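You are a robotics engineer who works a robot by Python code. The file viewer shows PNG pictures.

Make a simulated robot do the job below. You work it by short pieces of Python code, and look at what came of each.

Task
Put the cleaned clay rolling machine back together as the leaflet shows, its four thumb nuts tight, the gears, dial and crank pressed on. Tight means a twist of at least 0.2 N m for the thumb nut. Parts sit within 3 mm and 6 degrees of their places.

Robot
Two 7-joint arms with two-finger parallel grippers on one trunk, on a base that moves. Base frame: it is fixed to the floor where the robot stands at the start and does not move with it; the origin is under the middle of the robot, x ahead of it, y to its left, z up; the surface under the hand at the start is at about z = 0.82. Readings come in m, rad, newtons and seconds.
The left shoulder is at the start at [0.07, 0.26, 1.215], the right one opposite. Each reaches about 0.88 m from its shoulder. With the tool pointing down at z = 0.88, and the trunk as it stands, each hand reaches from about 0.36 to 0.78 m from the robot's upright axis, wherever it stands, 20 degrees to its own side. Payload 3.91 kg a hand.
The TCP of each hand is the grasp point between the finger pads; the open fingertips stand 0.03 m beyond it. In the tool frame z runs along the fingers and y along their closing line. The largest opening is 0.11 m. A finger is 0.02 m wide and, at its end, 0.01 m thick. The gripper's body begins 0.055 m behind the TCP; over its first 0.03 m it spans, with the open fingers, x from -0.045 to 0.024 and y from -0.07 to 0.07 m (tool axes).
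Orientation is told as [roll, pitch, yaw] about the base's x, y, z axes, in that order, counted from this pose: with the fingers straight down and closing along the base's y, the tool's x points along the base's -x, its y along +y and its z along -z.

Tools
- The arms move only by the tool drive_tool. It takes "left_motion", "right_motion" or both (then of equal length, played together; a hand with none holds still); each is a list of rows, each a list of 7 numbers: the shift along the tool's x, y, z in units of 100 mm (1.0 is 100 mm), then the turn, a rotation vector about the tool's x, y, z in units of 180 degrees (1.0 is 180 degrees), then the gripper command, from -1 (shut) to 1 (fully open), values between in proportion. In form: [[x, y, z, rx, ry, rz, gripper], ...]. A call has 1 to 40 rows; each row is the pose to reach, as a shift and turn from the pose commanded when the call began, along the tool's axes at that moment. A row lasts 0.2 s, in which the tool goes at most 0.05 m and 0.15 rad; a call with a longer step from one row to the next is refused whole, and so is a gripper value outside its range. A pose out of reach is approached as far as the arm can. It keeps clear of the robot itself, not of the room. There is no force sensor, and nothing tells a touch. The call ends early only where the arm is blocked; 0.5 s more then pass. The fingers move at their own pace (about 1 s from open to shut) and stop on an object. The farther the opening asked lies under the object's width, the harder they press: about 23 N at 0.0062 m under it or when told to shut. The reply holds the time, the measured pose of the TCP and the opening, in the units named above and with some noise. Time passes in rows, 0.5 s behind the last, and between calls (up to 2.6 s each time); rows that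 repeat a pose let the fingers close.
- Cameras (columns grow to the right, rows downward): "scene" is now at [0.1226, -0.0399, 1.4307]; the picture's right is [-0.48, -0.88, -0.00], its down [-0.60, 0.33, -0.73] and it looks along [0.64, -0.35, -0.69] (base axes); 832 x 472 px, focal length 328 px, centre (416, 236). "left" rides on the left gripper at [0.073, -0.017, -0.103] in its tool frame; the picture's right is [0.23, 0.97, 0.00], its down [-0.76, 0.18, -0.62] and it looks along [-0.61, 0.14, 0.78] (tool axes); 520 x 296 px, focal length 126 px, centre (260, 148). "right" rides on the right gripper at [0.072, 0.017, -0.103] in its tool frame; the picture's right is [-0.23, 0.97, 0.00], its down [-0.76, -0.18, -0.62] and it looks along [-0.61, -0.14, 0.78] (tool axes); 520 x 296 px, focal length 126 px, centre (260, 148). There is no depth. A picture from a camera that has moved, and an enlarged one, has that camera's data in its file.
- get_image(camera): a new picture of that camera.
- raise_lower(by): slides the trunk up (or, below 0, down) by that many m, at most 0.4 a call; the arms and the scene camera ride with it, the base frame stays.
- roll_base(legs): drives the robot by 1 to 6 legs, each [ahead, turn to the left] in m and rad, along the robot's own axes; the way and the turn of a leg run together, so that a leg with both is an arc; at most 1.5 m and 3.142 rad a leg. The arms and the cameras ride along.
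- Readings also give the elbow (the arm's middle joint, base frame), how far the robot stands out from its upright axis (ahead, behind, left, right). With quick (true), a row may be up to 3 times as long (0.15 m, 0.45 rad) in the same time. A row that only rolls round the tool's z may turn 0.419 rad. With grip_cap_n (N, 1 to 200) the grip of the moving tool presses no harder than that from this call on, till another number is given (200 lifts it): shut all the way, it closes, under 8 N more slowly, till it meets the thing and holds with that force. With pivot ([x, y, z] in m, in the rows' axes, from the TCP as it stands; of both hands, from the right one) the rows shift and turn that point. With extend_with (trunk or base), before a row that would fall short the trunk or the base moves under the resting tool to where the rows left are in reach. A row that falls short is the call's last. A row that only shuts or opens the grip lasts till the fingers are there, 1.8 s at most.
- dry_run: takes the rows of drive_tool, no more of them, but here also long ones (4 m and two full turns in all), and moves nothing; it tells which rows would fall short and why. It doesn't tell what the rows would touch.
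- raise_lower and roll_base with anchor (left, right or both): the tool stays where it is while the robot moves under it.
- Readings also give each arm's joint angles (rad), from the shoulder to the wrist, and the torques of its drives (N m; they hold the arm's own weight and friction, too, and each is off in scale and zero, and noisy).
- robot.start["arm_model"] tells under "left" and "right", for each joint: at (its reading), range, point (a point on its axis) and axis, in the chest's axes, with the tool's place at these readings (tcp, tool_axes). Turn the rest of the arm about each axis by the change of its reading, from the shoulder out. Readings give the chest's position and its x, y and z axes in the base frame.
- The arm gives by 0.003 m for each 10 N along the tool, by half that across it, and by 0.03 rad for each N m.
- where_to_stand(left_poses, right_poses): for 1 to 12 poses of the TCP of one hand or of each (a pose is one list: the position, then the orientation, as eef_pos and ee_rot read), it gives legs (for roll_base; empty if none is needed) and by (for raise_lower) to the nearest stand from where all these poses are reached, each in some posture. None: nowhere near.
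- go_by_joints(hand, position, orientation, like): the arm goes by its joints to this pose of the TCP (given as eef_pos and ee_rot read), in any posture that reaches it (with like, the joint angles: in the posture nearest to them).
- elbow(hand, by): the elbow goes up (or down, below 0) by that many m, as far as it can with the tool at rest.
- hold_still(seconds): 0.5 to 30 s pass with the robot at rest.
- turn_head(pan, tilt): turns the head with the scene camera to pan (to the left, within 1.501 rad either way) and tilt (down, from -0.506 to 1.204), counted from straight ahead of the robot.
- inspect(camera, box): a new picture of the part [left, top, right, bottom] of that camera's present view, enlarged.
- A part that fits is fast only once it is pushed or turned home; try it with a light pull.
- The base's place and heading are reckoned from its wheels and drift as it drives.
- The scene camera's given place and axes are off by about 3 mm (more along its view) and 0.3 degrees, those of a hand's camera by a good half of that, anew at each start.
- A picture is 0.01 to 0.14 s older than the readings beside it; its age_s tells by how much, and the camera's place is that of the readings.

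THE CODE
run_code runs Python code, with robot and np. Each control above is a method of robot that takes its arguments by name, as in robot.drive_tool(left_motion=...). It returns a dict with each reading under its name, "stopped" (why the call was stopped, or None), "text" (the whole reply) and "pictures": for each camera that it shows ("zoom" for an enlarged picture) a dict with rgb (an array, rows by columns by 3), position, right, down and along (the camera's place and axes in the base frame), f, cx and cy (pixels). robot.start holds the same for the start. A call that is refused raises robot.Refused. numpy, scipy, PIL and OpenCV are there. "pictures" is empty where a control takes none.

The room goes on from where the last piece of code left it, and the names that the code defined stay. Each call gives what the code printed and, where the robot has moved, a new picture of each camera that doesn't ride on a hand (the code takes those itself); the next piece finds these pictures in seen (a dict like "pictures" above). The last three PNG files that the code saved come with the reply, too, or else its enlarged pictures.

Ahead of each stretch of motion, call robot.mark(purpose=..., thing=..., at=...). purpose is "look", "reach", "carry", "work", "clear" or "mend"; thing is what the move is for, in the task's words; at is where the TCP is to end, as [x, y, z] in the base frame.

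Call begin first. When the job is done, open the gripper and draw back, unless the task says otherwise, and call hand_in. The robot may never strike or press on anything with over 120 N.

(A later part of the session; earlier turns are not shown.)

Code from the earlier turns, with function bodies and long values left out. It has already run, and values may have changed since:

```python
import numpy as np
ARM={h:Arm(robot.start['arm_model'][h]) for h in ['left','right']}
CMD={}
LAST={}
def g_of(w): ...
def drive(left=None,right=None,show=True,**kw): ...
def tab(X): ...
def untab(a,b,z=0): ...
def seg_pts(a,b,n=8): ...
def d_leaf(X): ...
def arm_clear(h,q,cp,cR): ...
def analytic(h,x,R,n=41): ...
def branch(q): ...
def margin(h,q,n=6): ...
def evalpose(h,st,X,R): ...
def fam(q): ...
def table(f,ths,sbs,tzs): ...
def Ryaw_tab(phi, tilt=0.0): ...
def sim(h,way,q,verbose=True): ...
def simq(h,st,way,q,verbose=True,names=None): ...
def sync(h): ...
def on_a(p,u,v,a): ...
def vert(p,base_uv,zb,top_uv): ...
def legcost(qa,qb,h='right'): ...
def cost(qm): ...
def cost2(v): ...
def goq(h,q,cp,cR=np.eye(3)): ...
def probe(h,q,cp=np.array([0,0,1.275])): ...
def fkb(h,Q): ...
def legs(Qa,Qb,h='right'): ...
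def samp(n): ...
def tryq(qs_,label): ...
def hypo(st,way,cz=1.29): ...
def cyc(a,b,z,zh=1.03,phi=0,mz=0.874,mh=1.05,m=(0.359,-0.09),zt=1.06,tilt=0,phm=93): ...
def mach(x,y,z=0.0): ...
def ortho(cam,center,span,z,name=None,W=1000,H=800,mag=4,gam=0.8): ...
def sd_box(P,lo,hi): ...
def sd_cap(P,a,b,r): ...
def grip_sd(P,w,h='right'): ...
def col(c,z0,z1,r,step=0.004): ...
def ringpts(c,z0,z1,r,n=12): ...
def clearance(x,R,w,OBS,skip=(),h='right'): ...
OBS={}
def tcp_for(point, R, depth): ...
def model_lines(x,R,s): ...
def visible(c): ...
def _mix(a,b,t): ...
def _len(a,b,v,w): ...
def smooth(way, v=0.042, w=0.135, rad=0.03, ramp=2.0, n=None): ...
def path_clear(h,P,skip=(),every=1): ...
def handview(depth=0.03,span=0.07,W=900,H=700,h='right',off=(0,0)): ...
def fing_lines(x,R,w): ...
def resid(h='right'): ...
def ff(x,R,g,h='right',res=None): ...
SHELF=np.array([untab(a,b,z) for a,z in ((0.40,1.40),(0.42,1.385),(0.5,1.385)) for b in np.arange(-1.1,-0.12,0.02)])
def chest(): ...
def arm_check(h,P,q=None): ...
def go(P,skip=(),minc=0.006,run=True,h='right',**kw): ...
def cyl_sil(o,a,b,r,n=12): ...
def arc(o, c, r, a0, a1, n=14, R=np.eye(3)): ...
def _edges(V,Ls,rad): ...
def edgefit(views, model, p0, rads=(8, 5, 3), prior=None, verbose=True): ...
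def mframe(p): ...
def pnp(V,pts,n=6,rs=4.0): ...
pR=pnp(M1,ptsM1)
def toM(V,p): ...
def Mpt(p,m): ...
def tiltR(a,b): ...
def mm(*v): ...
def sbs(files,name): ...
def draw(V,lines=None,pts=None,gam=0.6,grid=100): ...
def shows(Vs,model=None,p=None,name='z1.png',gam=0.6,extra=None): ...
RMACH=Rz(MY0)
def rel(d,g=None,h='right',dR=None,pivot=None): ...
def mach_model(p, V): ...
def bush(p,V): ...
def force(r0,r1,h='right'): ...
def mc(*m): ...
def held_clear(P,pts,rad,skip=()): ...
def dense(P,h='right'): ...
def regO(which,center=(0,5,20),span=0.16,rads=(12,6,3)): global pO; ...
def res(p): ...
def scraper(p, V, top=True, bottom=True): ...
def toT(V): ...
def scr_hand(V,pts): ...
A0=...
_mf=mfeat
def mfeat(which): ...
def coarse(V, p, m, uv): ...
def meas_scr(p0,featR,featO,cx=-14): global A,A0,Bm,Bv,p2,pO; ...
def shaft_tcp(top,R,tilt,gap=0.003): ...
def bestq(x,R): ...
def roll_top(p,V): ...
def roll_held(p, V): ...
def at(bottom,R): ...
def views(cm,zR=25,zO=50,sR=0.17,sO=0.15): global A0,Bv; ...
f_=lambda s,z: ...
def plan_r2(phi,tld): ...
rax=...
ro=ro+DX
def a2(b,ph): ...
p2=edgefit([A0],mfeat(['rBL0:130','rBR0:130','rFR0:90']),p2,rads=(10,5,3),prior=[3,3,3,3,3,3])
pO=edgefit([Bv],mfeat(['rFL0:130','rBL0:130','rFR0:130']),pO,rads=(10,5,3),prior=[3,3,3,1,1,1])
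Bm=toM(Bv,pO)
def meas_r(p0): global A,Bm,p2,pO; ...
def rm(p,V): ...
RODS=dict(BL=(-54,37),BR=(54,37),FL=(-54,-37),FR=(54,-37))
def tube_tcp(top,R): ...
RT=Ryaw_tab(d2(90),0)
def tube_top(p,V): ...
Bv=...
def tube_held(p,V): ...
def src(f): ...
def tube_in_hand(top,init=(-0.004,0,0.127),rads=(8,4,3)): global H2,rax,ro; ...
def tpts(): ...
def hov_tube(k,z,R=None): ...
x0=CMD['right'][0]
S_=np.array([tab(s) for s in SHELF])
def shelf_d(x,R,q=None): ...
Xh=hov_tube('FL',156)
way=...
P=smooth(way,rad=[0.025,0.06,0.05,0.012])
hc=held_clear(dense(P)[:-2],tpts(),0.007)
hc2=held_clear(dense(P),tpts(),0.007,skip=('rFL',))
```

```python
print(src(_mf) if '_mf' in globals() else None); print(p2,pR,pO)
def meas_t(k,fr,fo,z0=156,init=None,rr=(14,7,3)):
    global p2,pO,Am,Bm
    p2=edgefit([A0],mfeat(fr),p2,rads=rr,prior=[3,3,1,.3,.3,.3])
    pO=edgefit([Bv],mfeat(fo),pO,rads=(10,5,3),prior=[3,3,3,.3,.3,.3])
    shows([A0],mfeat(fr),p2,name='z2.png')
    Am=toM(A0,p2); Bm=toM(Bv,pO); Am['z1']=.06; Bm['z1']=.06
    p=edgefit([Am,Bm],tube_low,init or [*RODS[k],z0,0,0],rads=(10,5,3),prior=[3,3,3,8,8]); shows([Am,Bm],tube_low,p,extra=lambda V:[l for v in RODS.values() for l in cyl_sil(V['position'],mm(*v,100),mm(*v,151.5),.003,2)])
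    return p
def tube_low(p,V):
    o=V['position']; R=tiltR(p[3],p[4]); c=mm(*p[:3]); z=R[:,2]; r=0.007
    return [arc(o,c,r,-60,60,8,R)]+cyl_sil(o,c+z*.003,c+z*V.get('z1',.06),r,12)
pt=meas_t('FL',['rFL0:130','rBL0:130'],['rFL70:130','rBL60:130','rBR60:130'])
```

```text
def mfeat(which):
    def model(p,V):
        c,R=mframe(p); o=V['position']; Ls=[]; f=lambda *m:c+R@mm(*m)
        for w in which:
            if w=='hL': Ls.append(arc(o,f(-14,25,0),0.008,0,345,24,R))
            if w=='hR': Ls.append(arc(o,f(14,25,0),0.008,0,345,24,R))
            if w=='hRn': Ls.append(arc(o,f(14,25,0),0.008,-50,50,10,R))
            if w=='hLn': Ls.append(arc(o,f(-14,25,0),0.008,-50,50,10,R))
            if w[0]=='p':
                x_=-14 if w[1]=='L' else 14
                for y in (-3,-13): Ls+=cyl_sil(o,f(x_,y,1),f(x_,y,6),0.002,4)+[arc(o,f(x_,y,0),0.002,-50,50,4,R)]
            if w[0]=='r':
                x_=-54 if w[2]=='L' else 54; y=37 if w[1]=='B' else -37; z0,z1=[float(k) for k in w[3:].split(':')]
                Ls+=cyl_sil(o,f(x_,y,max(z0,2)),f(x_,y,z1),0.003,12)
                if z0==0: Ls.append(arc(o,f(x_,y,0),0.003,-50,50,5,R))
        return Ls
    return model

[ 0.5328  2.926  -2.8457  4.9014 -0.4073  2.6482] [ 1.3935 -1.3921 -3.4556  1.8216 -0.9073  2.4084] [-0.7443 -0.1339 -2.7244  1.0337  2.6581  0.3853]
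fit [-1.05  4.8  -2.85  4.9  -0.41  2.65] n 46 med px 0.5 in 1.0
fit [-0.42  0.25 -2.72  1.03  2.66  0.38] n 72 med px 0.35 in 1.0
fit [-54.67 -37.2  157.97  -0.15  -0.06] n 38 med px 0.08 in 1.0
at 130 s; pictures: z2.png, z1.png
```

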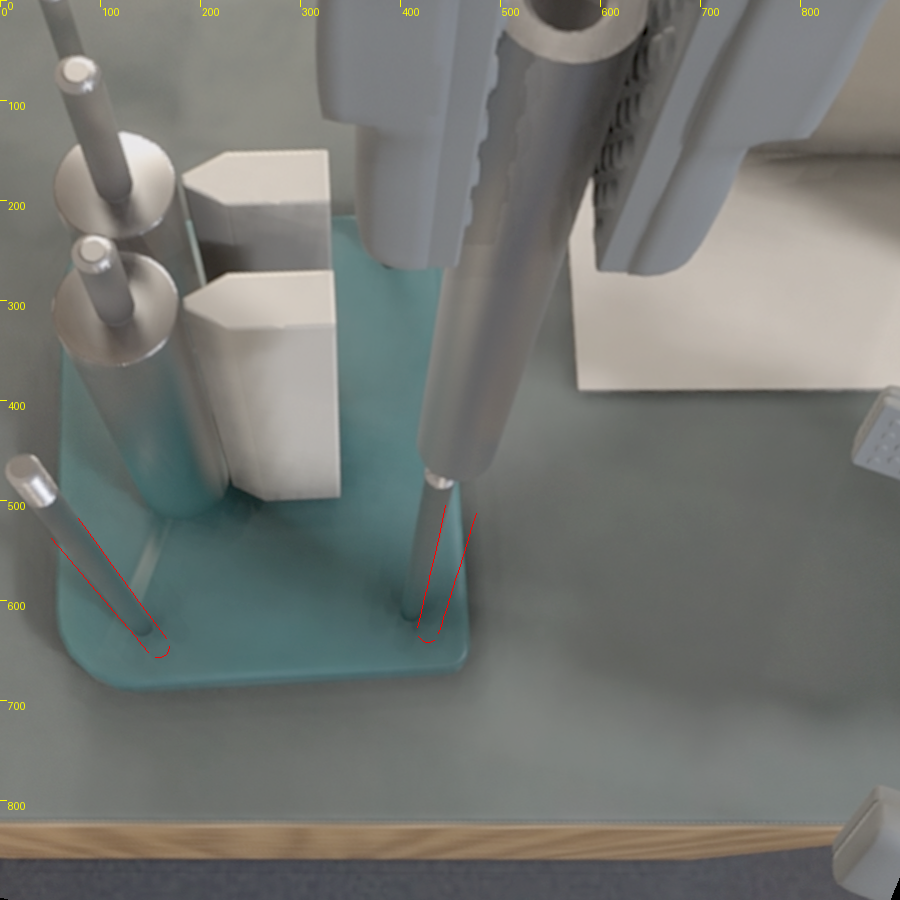

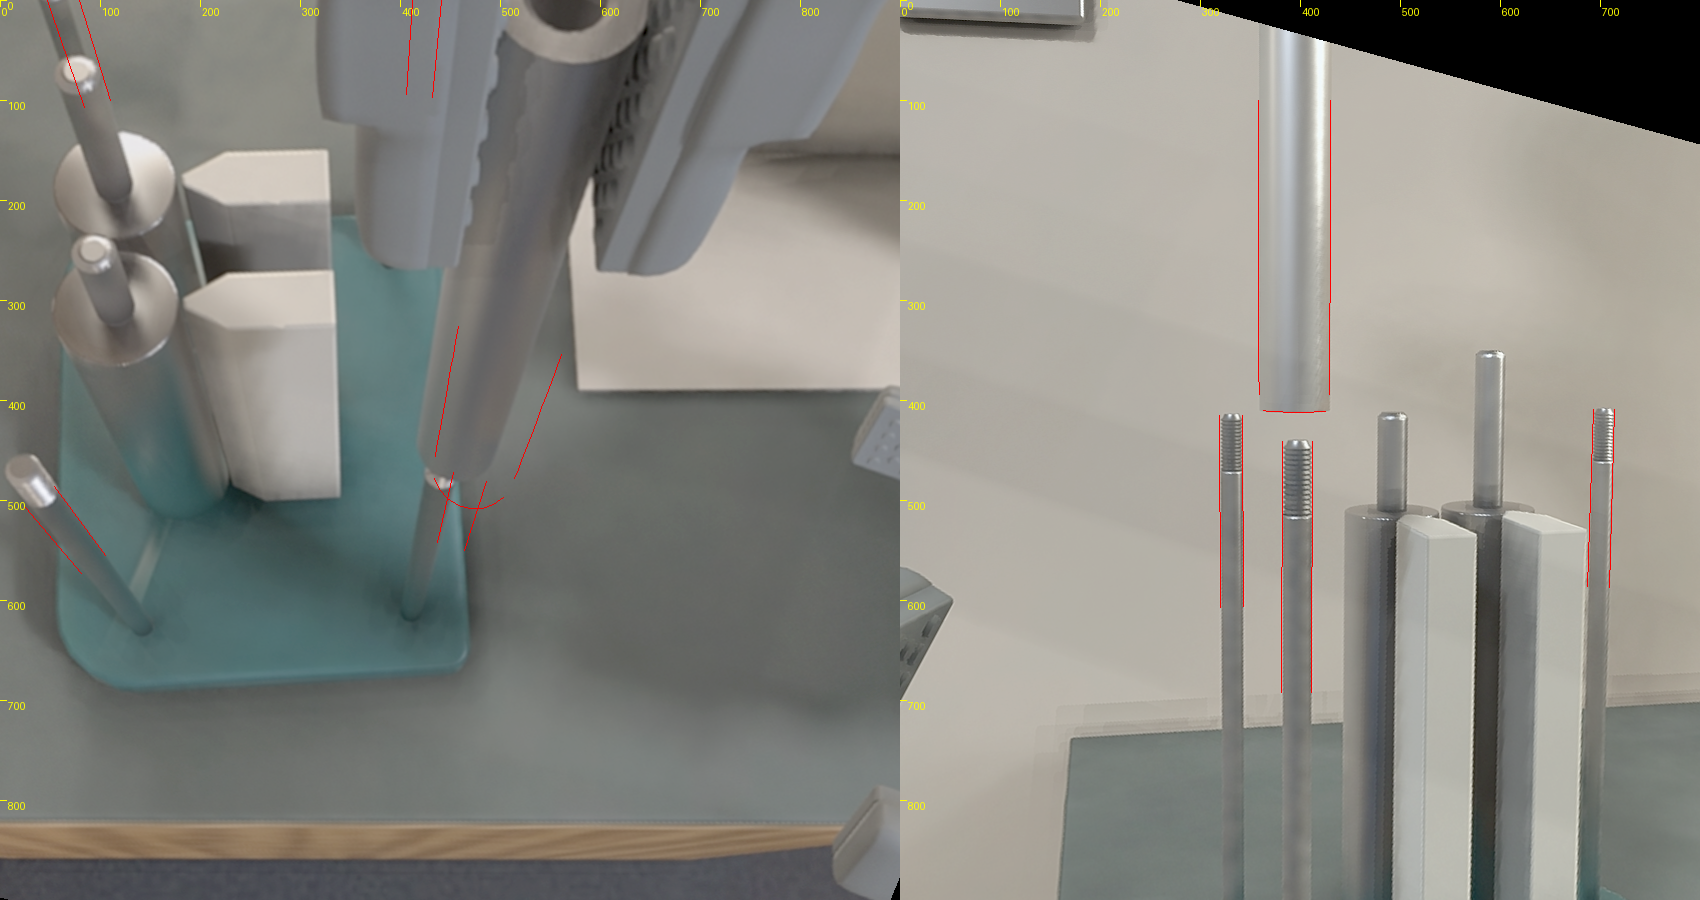

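```python
p2=coarse(A0,pR,(-54,-37,0),(412,613))
pt=meas_t('FL',['rFL0:130','rBL0:130'],['rFL70:130','rBL60:130','rBR60:130'],init=[-54.7,-38.5,158,0,0],rr=(6,4,3))
```

```text
fit [ 2.57 -1.77 -3.42  1.82 -0.91  2.4 ] n 56 med px 0.42 in 1.0
fit [-0.41  0.25 -2.72  1.03  2.66  0.38] n 72 med px 0.34 in 1.0
fit [-55.16 -38.99 158.13   4.89  -0.1 ] n 64 med px 0.36 in 1.0
at 130 s; pictures: z2.png, z1.png
```

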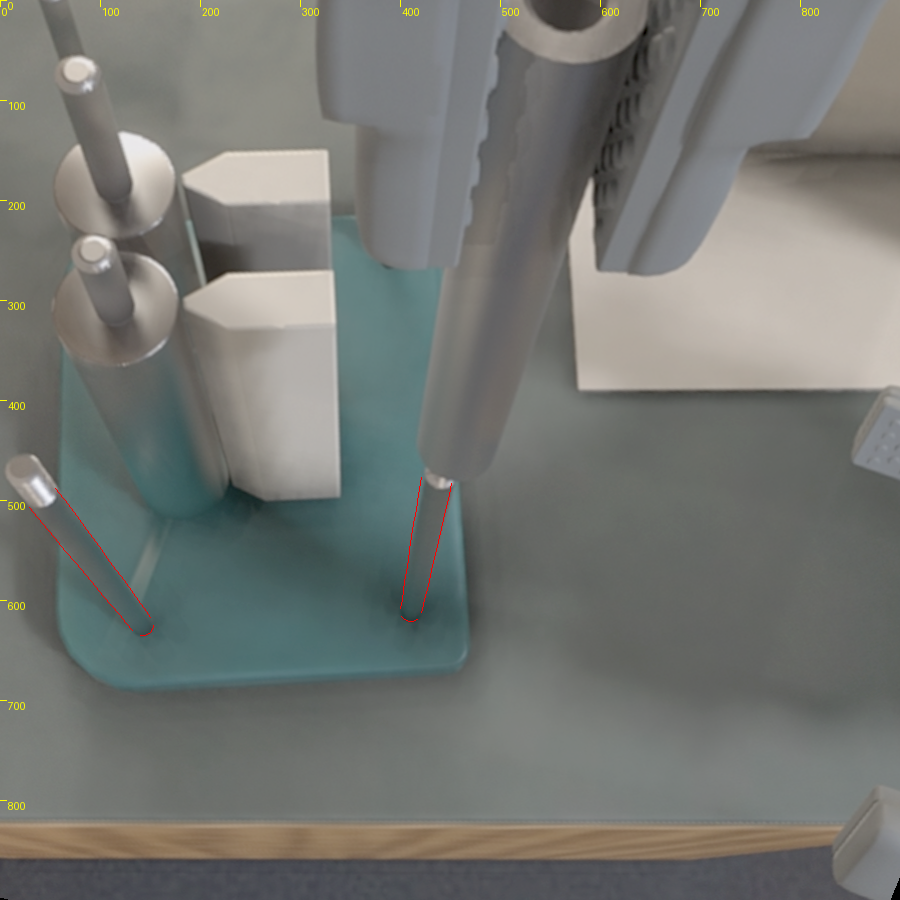

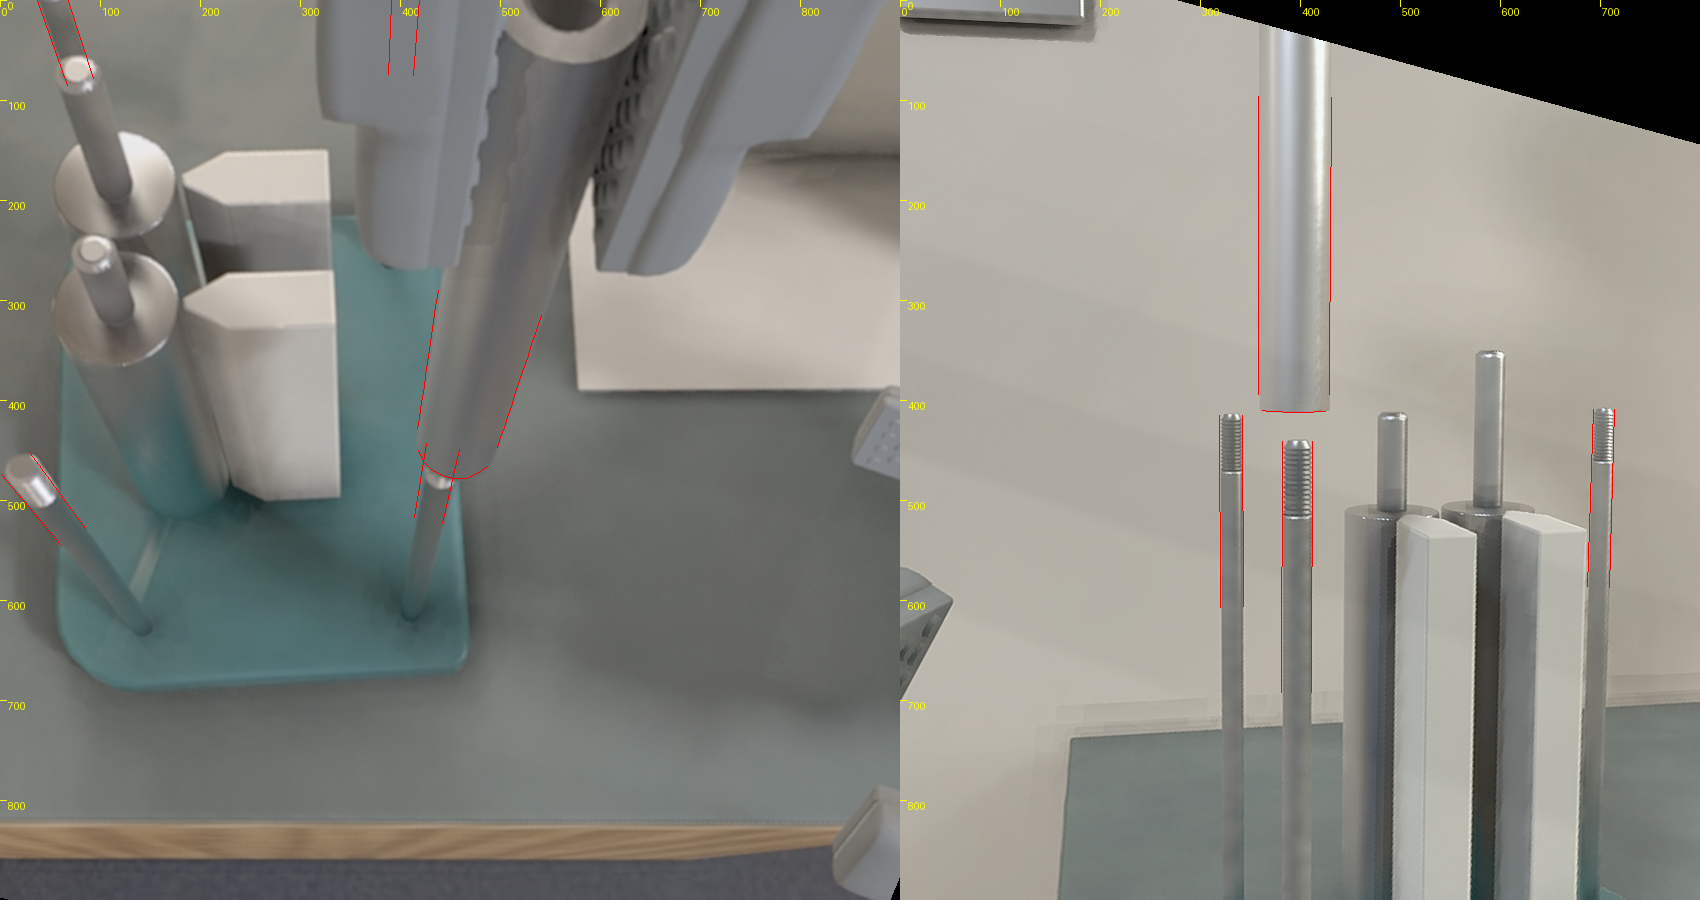

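```python
r0=dict(LAST)
P=[rel([1.15,1.9,-1.5]),rel([1.15,1.9,-5]),rel([1.15,1.9,-9]),rel([1.15,1.9,-14]),rel([1.15,1.9,-19])]
r=drive(right=P); print(force(r0,r))
views(RODS['FL'],zR=140,zO=140,sR=0.16,sO=0.16); shows([A0,Bv])
```

```text
right t 132.5 cmd [0.6687 0.0583 1.1005] read-cmd [0.0515 1.5028 0.6513] cam-cmd [-0.6631  1.6583  2.7083] rot mrad [ 3.3 -0.7 -1.1] w 0.0134
   q [ 2.035 -0.244  2.325  1.185  1.145  0.644  0.044] tau [25.81  0.61 -5.41 -3.44  0.06 -0.06  0.04] chest [0.0203, -0.2079, 1.2628]
(array([1. , 0.8, 0.1]), array([-0.06,  0.05, -0.04]))
at 133 s; pictures: scene, z1.png
```

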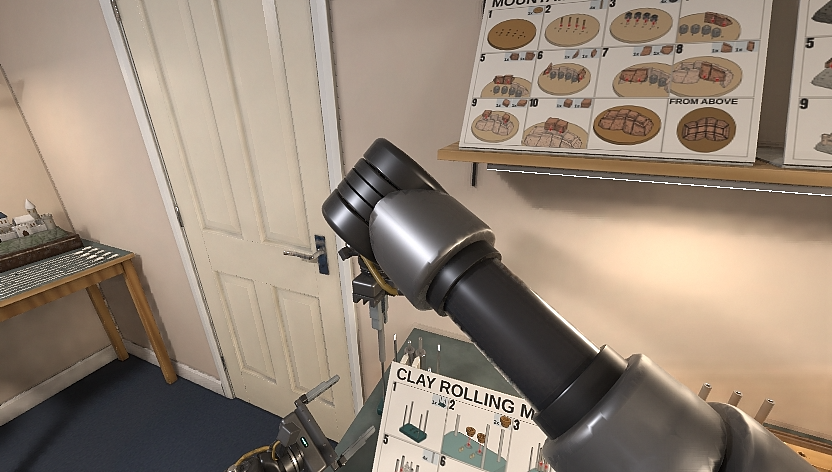

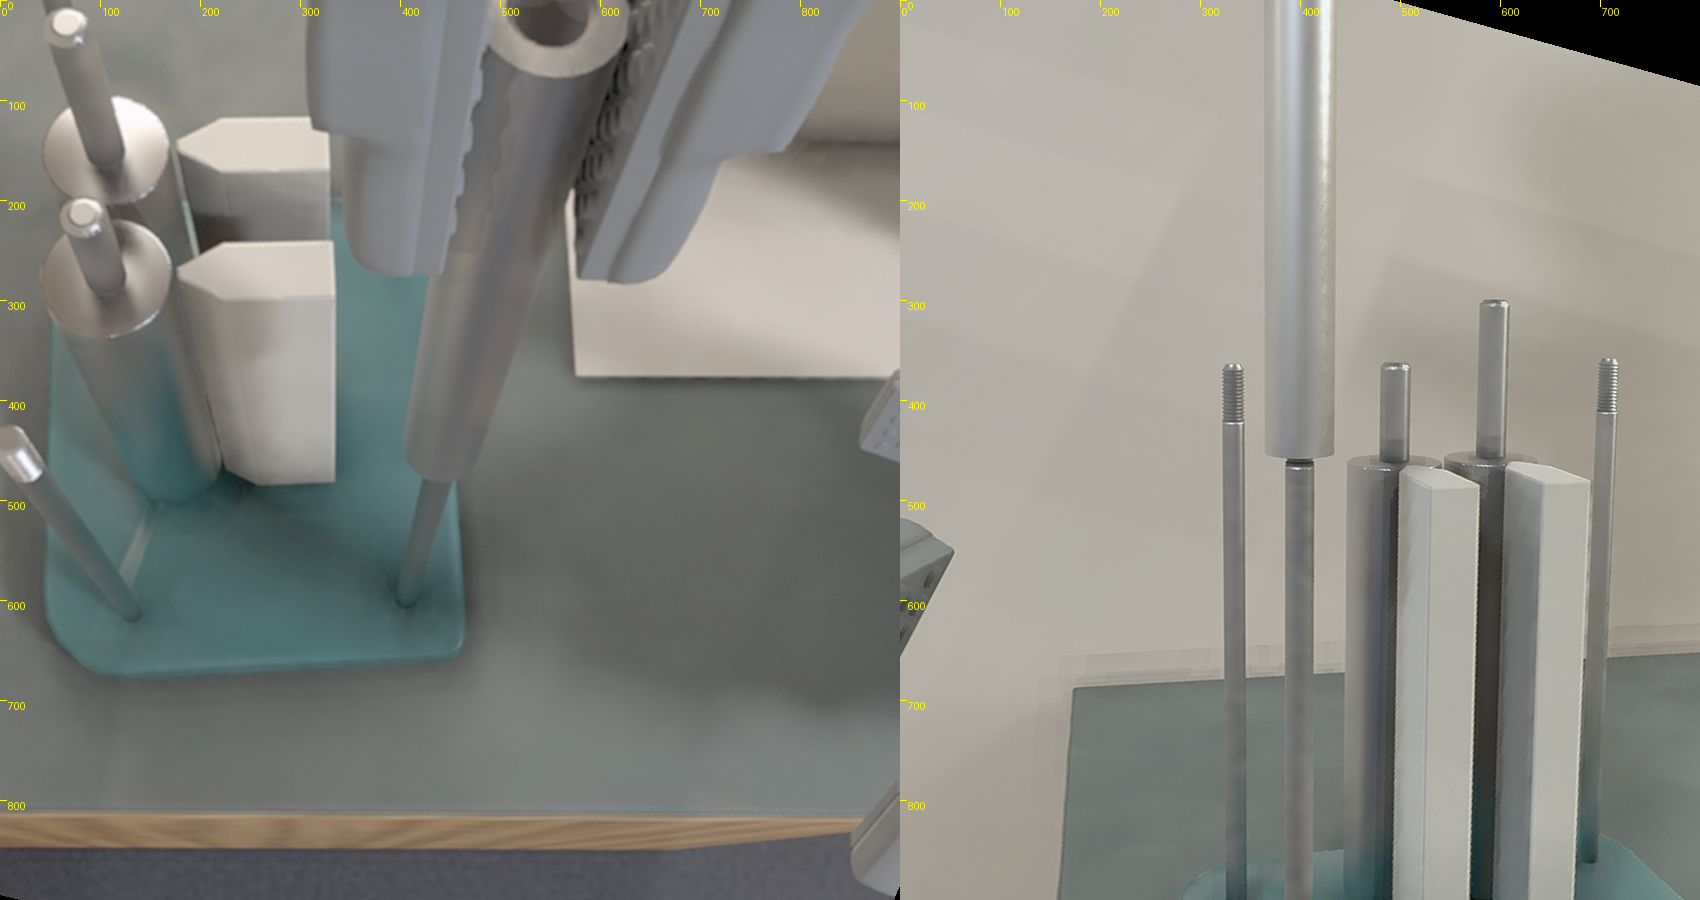

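```python
r0=dict(LAST)
P=smooth([CMD['right'],rel([0,0,-134])],v=0.02,ramp=2)+[rel([0,0,-137.5]),rel([0,0,-140])]
r=go(P,skip=('rFL',)); print(force(r0,r))
views(RODS['FL'],zR=100,zO=70,sR=0.16,sO=0.16); shows([A0,Bv])
```

```text
11 rows (0.0227, 'sL', 'finger', 8) {'q': array([ 1.79, -0.26,  2.32,  1.17,  0.99,  0.45, -0.02]), 'err': np.float64(0.0), 'leaf': np.float64(0.082), 'shelf': np.float64(0.053), 'marg': np.float64(0.14)} every row is in reach
right t 135.0 cmd [0.6687 0.0583 0.9605] read-cmd [0.0515 3.5028 2.3513] cam-cmd [-0.9374  3.4625  3.8327] rot mrad [ 4.2 -1.1 -1.4] w 0.0134
   q [ 1.782 -0.262  2.306  1.157  1.005  0.445  0.003] tau [24.17  0.18 -5.17 -2.21 -0.2  -0.19  0.03] chest [0.0197, -0.206, 1.2635]
(array([-0.3,  0.6, -3.6]), array([0.07, 0.02, 0.  ]))
at 135 s; pictures: scene, z1.png
```

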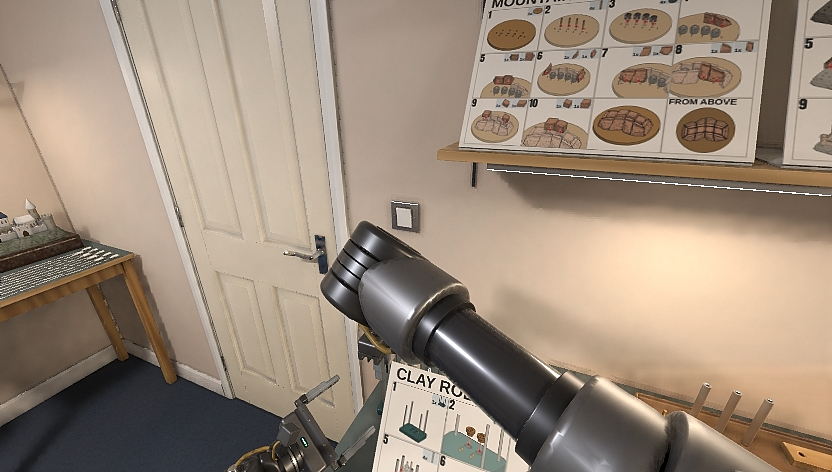

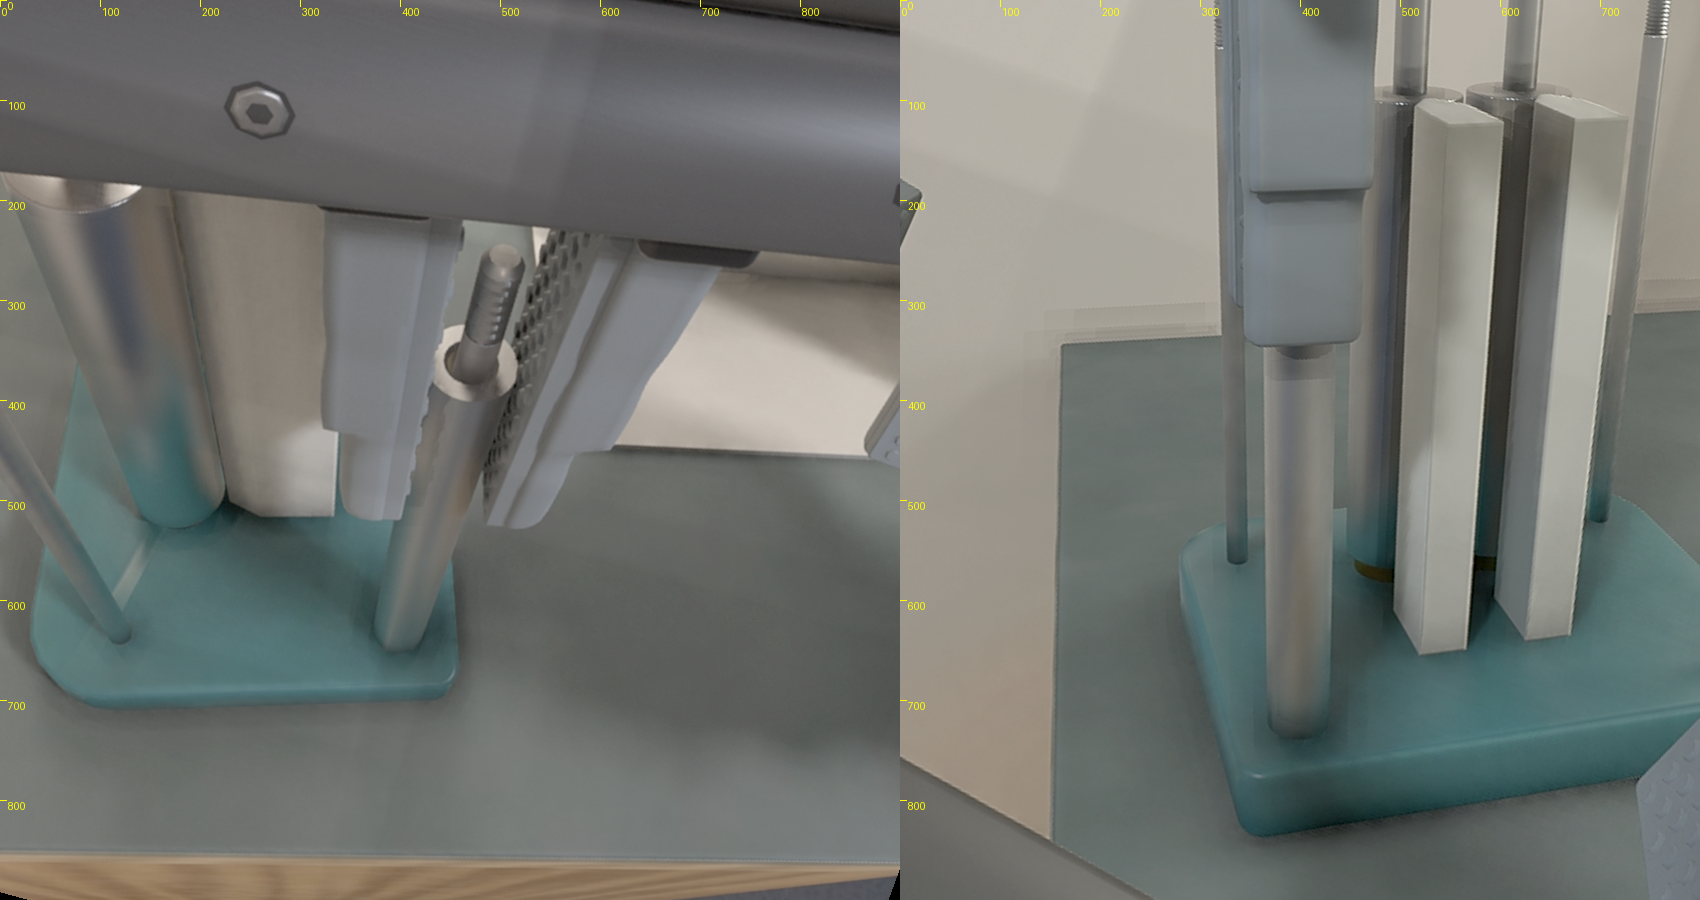

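```python
OBS['uFL']=ringpts(mc(-54,-37,0),0.8365,0.9635,0.007)
TB={'t2':-0.7036,'t3':-0.754,'t4':-0.804}
def tt(top,R): return tcp_for(np.array(top)-[0,0,0.015],R,0.012)
for tl in (-15,-20,15):
    print('tilt',tl)
    for ph in ((-20,0,20) if tl<0 else (160,180,200)):
        R=Ryaw_tab(np.radians(ph),np.radians(tl))
        print(' pick',ph,[(bestq(tt(untab(0.5168,b,0.951),R),R) or (None,))[0] for b in TB.values()],clearance(tt(untab(0.5168,TB['t2'],0.951),R),R,0.03,OBS,skip=('t2',)),bestq(tt(untab(0.5168,TB['t2'],0.951),R),R)[1])
    for k in ('BL','BR'):
        for ph in ((0,20,40,60) if tl<0 else (180,200,220)):
            R=Ryaw_tab(np.radians(ph),np.radians(tl)); hi=tt(mc(*RODS[k],158+127),R); lo=tt(mc(*RODS[k],127),R)
            b1_,b2_=bestq(hi,R),bestq(lo,R)
            print(' ',k,ph,b1_ and (b1_[0],b1_[1][6]),b2_ and b2_[0],'shelf',b1_ and shelf_d(hi,R)[0],clearance(lo,R,0.022,OBS,skip=('r'+k,)),clearance(lo,R,0.022,{'a':OBS['r'+k]}))
```

```text
tilt -15
 pick -20 [np.float64(0.6), np.float64(0.6), np.float64(0.62)] (0.0075, 't3', 'finger') [1.84 0.86 1.96 1.35 0.87 0.08 0.59]
 pick 0 [np.float64(0.58), np.float64(0.6), np.float64(0.66)] (0.0093, 't3', 'finger') [1.94 0.94 1.98 1.33 0.87 0.11 0.17]
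 pick 20 [np.float64(0.57), np.float64(0.61), np.float64(0.6)] (0.0065, 't3', 'finger') [ 2.05  1.02  2.    1.27  0.87  0.2  -0.23]
  BL 0 (np.float64(0.16), np.float64(1.4)) 0.15 shelf 0.054 (0.0023, 'roL', 'finger') (0.008, 'a', 'finger')
  BL 20 (np.float64(0.17), np.float64(1.01)) 0.16 shelf 0.048 (-0.0007, 'roL', 'finger') (0.008, 'a', 'finger')
  BL 40 (np.float64(0.19), np.float64(0.67)) 0.18 shelf 0.035 (0.0035, 'roL', 'finger') (0.008, 'a', 'finger')
  BL 60 (np.float64(0.24), np.float64(0.35)) 0.23 shelf 0.017 (0.0039, 'roR', 'bump') (0.008, 'a', 'finger')
  BR 0 (np.float64(0.16), np.float64(1.07)) 0.18 shelf 0.054 (0.0008, 'roR', 'finger') (0.008, 'a', 'finger')
  BR 20 (np.float64(0.2), np.float64(0.67)) 0.19 shelf 0.046 (0.0035, 'roR', 'finger') (0.008, 'a', 'finger')
  BR 40 (np.float64(0.23), np.float64(0.32)) 0.23 shelf 0.036 (0.002, 'roR', 'finger') (0.008, 'a', 'finger')
  BR 60 (np.float64(0.27), np.float64(0.02)) 0.27 shelf 0.015 (0.0046, 'roR', 'tip') (0.008, 'a', 'finger')
tilt -20
 pick -20 [np.float64(0.6), np.float64(0.6), np.float64(0.63)] (0.0076, 't3', 'finger') [ 1.78  0.81  1.94  1.43  0.87 -0.07  0.59]
 pick 0 [np.float64(0.59), np.float64(0.61), np.float64(0.68)] (0.0093, 't3', 'finger') [ 1.93  0.92  1.97  1.41  0.87 -0.03  0.13]
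 pick 20 [np.float64(0.58), np.float64(0.65), np.float64(0.6)] (0.0065, 't3', 'finger') [ 2.08  1.03  1.99  1.34  0.87  0.1  -0.29]
  BL 0 (np.float64(0.11), np.float64(1.29)) 0.11 shelf 0.082 (0.0023, 'roL', 'finger') (0.008, 'a', 'finger')
  BL 20 (np.float64(0.11), np.float64(0.95)) 0.11 shelf 0.072 (-0.0007, 'roL', 'finger') (0.008, 'a', 'finger')
  BL 40 (np.float64(0.15), np.float64(0.6)) 0.15 shelf 0.055 (0.0005, 'roR', 'body') (0.008, 'a', 'finger')
  BL 60 (np.float64(0.2), np.float64(0.31)) 0.19 shelf 0.031 (0.0036, 'roR', 'bump') (0.008, 'a', 'finger')
  BR 0 (np.float64(0.12), np.float64(1.0)) 0.14 shelf 0.073 (0.0008, 'roR', 'finger') (0.008, 'a', 'finger')
  BR 20 (np.float64(0.16), np.float64(0.64)) 0.17 shelf 0.066 (0.0035, 'roR', 'finger') (0.008, 'a', 'finger')
  BR 40 (np.float64(0.21), np.float64(0.29)) 0.2 shelf 0.048 (0.0025, 'roR', 'finger') (0.008, 'a', 'finger')
  BR 60 (np.float64(0.26), np.float64(-0.03)) 0.26 shelf 0.022 (0.0037, 'roR', 'tip') (0.008, 'a', 'finger')
tilt 15
 pick 160 [np.float64(0.5), np.float64(0.47), np.float64(0.45)] (0.0075, 't3', 'finger') [ 1.75  0.84  1.92  1.32  0.97  0.02 -2.49]
 pick 180 [np.float64(0.25), np.float64(0.22), np.float64(0.23)] (0.0093, 't3', 'finger') [2.71 1.14 2.15 1.42 0.   0.3  2.74]
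 pick 200 [np.float64(0.41), np.float64(0.41), np.float64(0.35)] (0.0065, 't3', 'finger') [2.49 1.11 2.07 1.35 0.39 0.36 2.59]
  BL 180 (np.float64(0.16), np.float64(-1.75)) 0.15 shelf 0.054 (0.0023, 'roL', 'finger') (0.008, 'a', 'tip')
  BL 200 (np.float64(0.17), np.float64(-2.14)) 0.16 shelf 0.048 (-0.0007, 'roL', 'finger') (0.008, 'a', 'finger')
  BL 220 (np.float64(0.19), np.float64(-2.47)) 0.18 shelf 0.035 (0.0035, 'roL', 'finger') (0.008, 'a', 'finger')
  BR 180 (np.float64(0.16), np.float64(-2.07)) 0.18 shelf 0.054 (0.0008, 'roR', 'finger') (0.008, 'a', 'tip')
  BR 200 (np.float64(0.2), np.float64(-2.47)) 0.19 shelf 0.046 (0.0035, 'roR', 'finger') (0.008, 'a', 'finger')
  BR 220 (np.float64(0.21), np.float64(-2.78)) 0.23 shelf 0.032 (0.002, 'roR', 'finger') (0.008, 'a', 'finger')
at 135 s; pictures: none, as the robot has not moved
```

```python
def grip_sd(P,w,h='right'):
    s=1 if h=='right' else -1; A=P.copy(); A[:,1]=np.abs(A[:,1]); D={}
    D['tip']=sd_box(A,(-.010,w/2,0.002),(.010,w/2+.010,.030)); D['finger']=sd_box(A,(-.013,w/2,-.058),(.013,w/2+.015,.004))
    D['body']=sd_box(P,(-.024,-.056,-.102),(.024,.056,-.055)); D['bump']=sd_box(P,(-.046,-.02,-.102),(-.02,.02,-.058))
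    d=np.c_[np.hypot(P[:,0],P[:,1])-.038,np.abs(P[:,2]+.13)-.03]; D['ring']=np.linalg.norm(np.maximum(d,0),axis=1)+np.minimum(d.max(1),0)
    D['drum']=np.linalg.norm(P-[0,0,-.19],axis=1)-.06
    D['cam']=np.linalg.norm(P-[.078,s*.018,-.108],axis=1)-.023; D['brk']=sd_cap(P,(.034,s*.008,-.132),(.07,s*.016,-.112),.011)
    return D
go_=g_of(0.024); g3=g_of(0.032)
x0=CMD['right'][0]; XT2=untab(0.5168,TB['t2'],0.9511)
P1=[rel([0,0,1.5],go_)]*2
way=[P1[-1],(x0+[0,0,0.095],RT,go_),(untab(0.33,-0.30,1.05),RT,g3),(untab(0.40,-0.58,1.02),RT,g3),(XT2+[0,0,0.055],RT,g3),(XT2,RT,g3)]
P=smooth(way,rad=[0.025,0.06,0.06,0.025])
print(path_clear('right',dense(P1+P),skip=('uFL','rFL','t2')))
go(P1+P,skip=('uFL','rFL','t2'),run=False)
```

```text
(0.0218, 'sL', 'finger', 0)
24 rows (0.0218, 'sL', 'finger', 0) {'q': array([ 1.83,  1.04,  2.02,  0.95,  1.06,  0.49, -1.13]), 'err': np.float64(0.0), 'leaf': np.float64(0.083), 'shelf': np.float64(0.021), 'marg': np.float64(0.1)} every row is in reach
NOT RUN
at 135 s; pictures: scene
```

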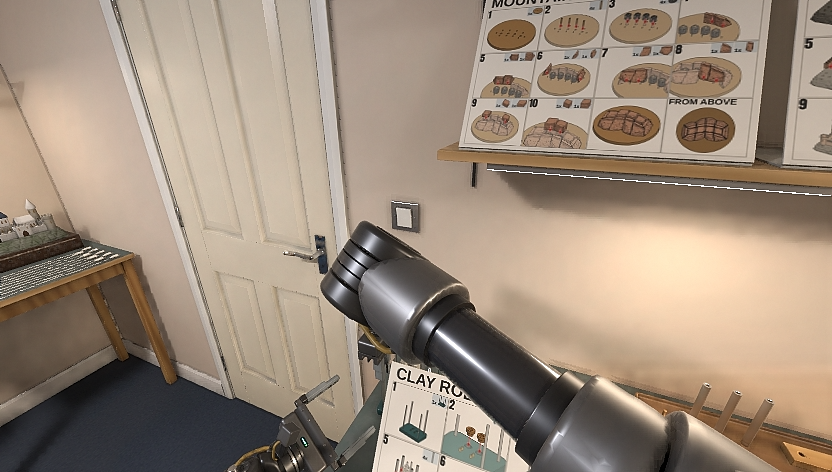

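```python
robot.mark(purpose='clear',thing='spacer tube',at=[float(v) for v in x0+[0,0,0.09]])
P1=[(x0,RT,go_)]
way[0]=P1[0]; P=smooth(way,rad=[0.025,0.06,0.06,0.025])
drive(right=P1,show=False)
robot.mark(purpose='reach',thing='spacer tube',at=[float(v) for v in XT2])
r=go(P,skip=('uFL','rFL','t2'))
tube_in_hand(CMD['right'][0],init=(-0.001,0,0.127))
```

```text
23 rows (0.0223, 'sL', 'finger', 0) {'q': array([ 1.84,  1.04,  2.02,  0.95,  1.06,  0.49, -1.13]), 'err': np.float64(0.0), 'leaf': np.float64(0.087), 'shelf': np.float64(0.021), 'marg': np.float64(0.1)} every row is in reach
right t 141.2 cmd [ 0.782  -0.6199  0.9511] read-cmd [ 1.8175  2.4485 -0.1   ] cam-cmd [0.834  2.9001 0.3558] rot mrad [ 0.3 -4.4  2.5] w 0.0314
   q [ 1.813  1.028  2.021  0.955  1.075  0.468 -1.124] tau [ 9.67 -7.16 -5.08 -2.48  0.23 -0.18  0.04] chest [0.0202, -0.2077, 1.2672]
fit [ 783.58 -617.3   823.88   -2.7    -2.08] n 45 med px 0.47 in 1.0
[  0.936    0.2428 127.5748] [ 0.0034  0.0018 -1.    ]
at 141 s; pictures: scene, z1.png
```

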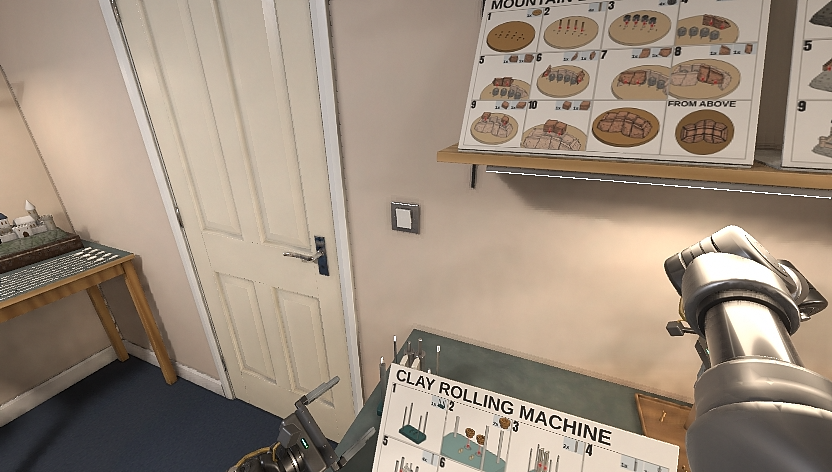

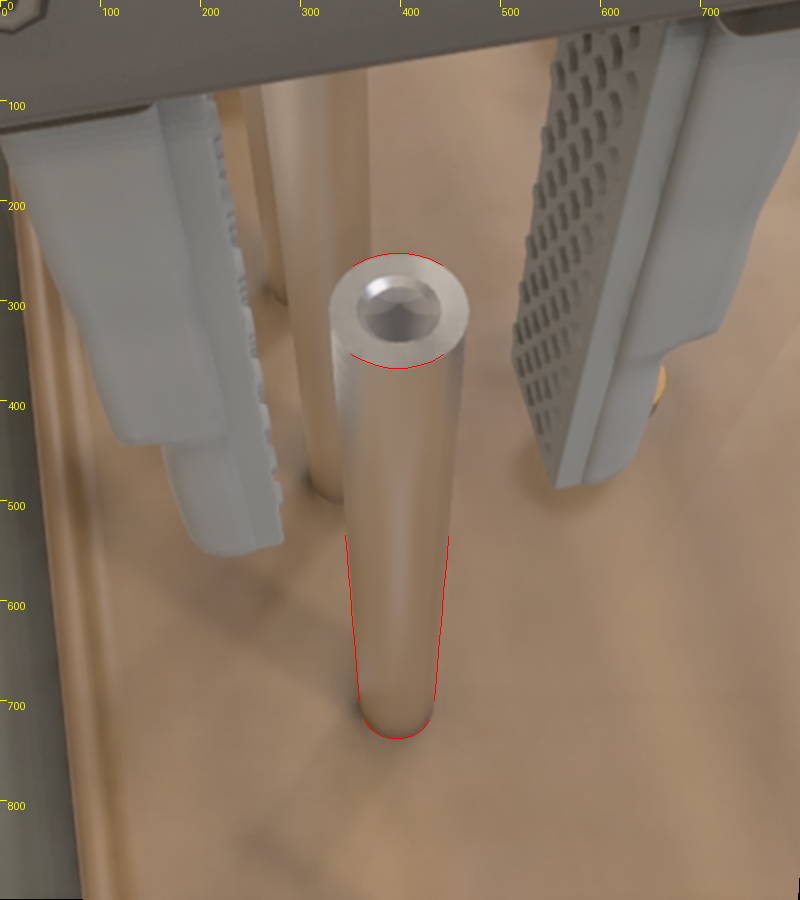

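```python
OBS.pop('t2'); x0=CMD['right'][0]; ro[1]=0
drive(right=[(x0,RT,-1)],show=False); print(LAST['right_gripper_width'])
Xh=hov_tube('FR',156)+RMACH@mm(1,1.6,-1)
way=[CMD['right'],(x0+[0,0,0.055],RT,-1),(untab(0.345,-0.52,1.04),RT,-1),(untab(0.31,-0.30,1.136),RT,-1),(Xh+[0,0,0.016],RT,-1),(Xh,RT,-1)]
P=smooth(way,rad=[0.025,0.06,0.05,0.012])
hc2=held_clear(dense(P),tpts(),0.007,skip=('rFR',)); print(hc2)
if hc2[0]>0.005 and LAST['right_gripper_width']>0.012:
    robot.mark(purpose='carry',thing='spacer tube',at=[float(v) for v in mc(54,-37,128)])
    r=go(P)
    views(RODS['FR'],zR=120,zO=150,sR=0.18,sO=0.16); shows([A0,Bv])
```

```text
0.0131
(0.0333, 't3', 1)
19 rows (0.0267, 'wall', 'drum', 0) {'q': array([ 2.02, -0.34,  1.95,  1.6 ,  1.34,  0.42, -0.28]), 'err': np.float64(0.0), 'leaf': np.float64(0.138), 'shelf': np.float64(0.02), 'marg': np.float64(0.07)} every row is in reach
right t 146.3 cmd [ 0.658  -0.0526  1.1191] read-cmd [-0.2675  3.2003 -0.2133] cam-cmd [0.027  2.307  0.4853] rot mrad [ 1.3 -4.1  4.1] w 0.0131
   q [ 2.126 -0.298  2.145  1.63   1.143  0.504 -0.339] tau [21.94 -0.45 -6.37 -3.14  0.12 -0.11  0.07] chest [0.0192, -0.2065, 1.2654]
at 146 s; pictures: scene, z1.png
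```

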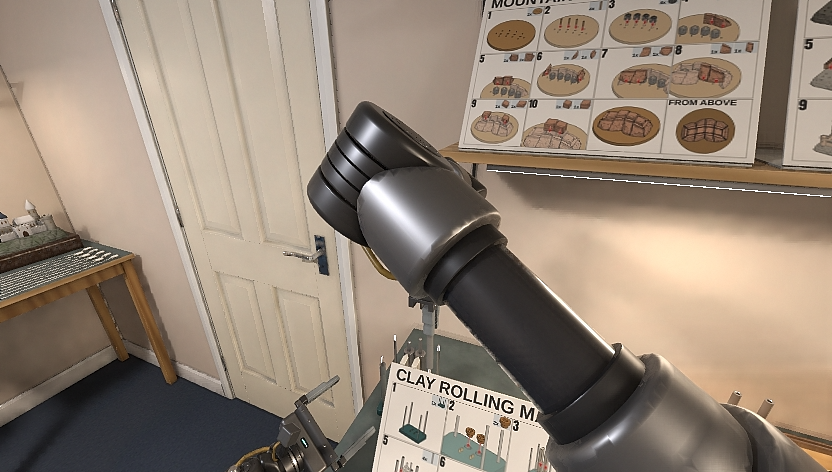

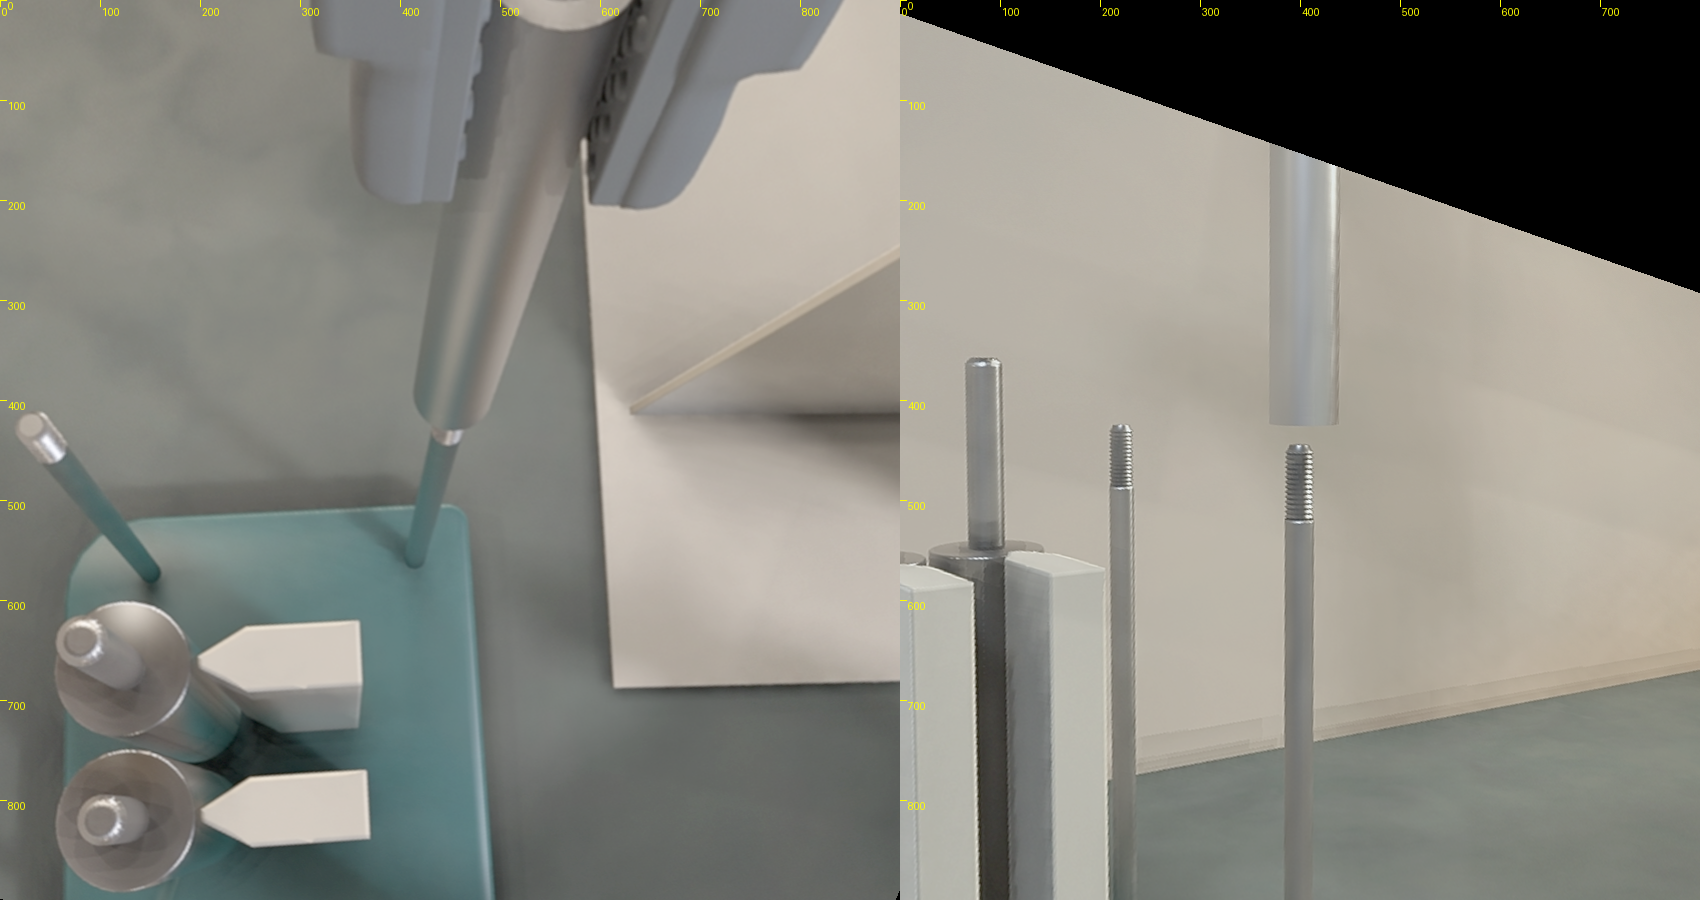

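```python
p2=coarse(A0,pR,(54,-37,0),(415,560))
pt=meas_t('FR',['rFR0:125','rBR0:130'],['rFR70:130','rBR70:130'],init=[55,-37,155.5,0,0],rr=(6,4,3))
```

```text
fit [ 3.3  -1.74 -3.54  1.82 -0.91  2.39] n 57 med px 0.56 in 1.0
fit [ 0.77 -0.72 -2.73  1.03  2.67  0.38] n 48 med px 0.31 in 1.0
fit [ 54.89 -37.28 155.17   4.64  -0.83] n 61 med px 0.23 in 1.0
at 146 s; pictures: z2.png, z1.png
```

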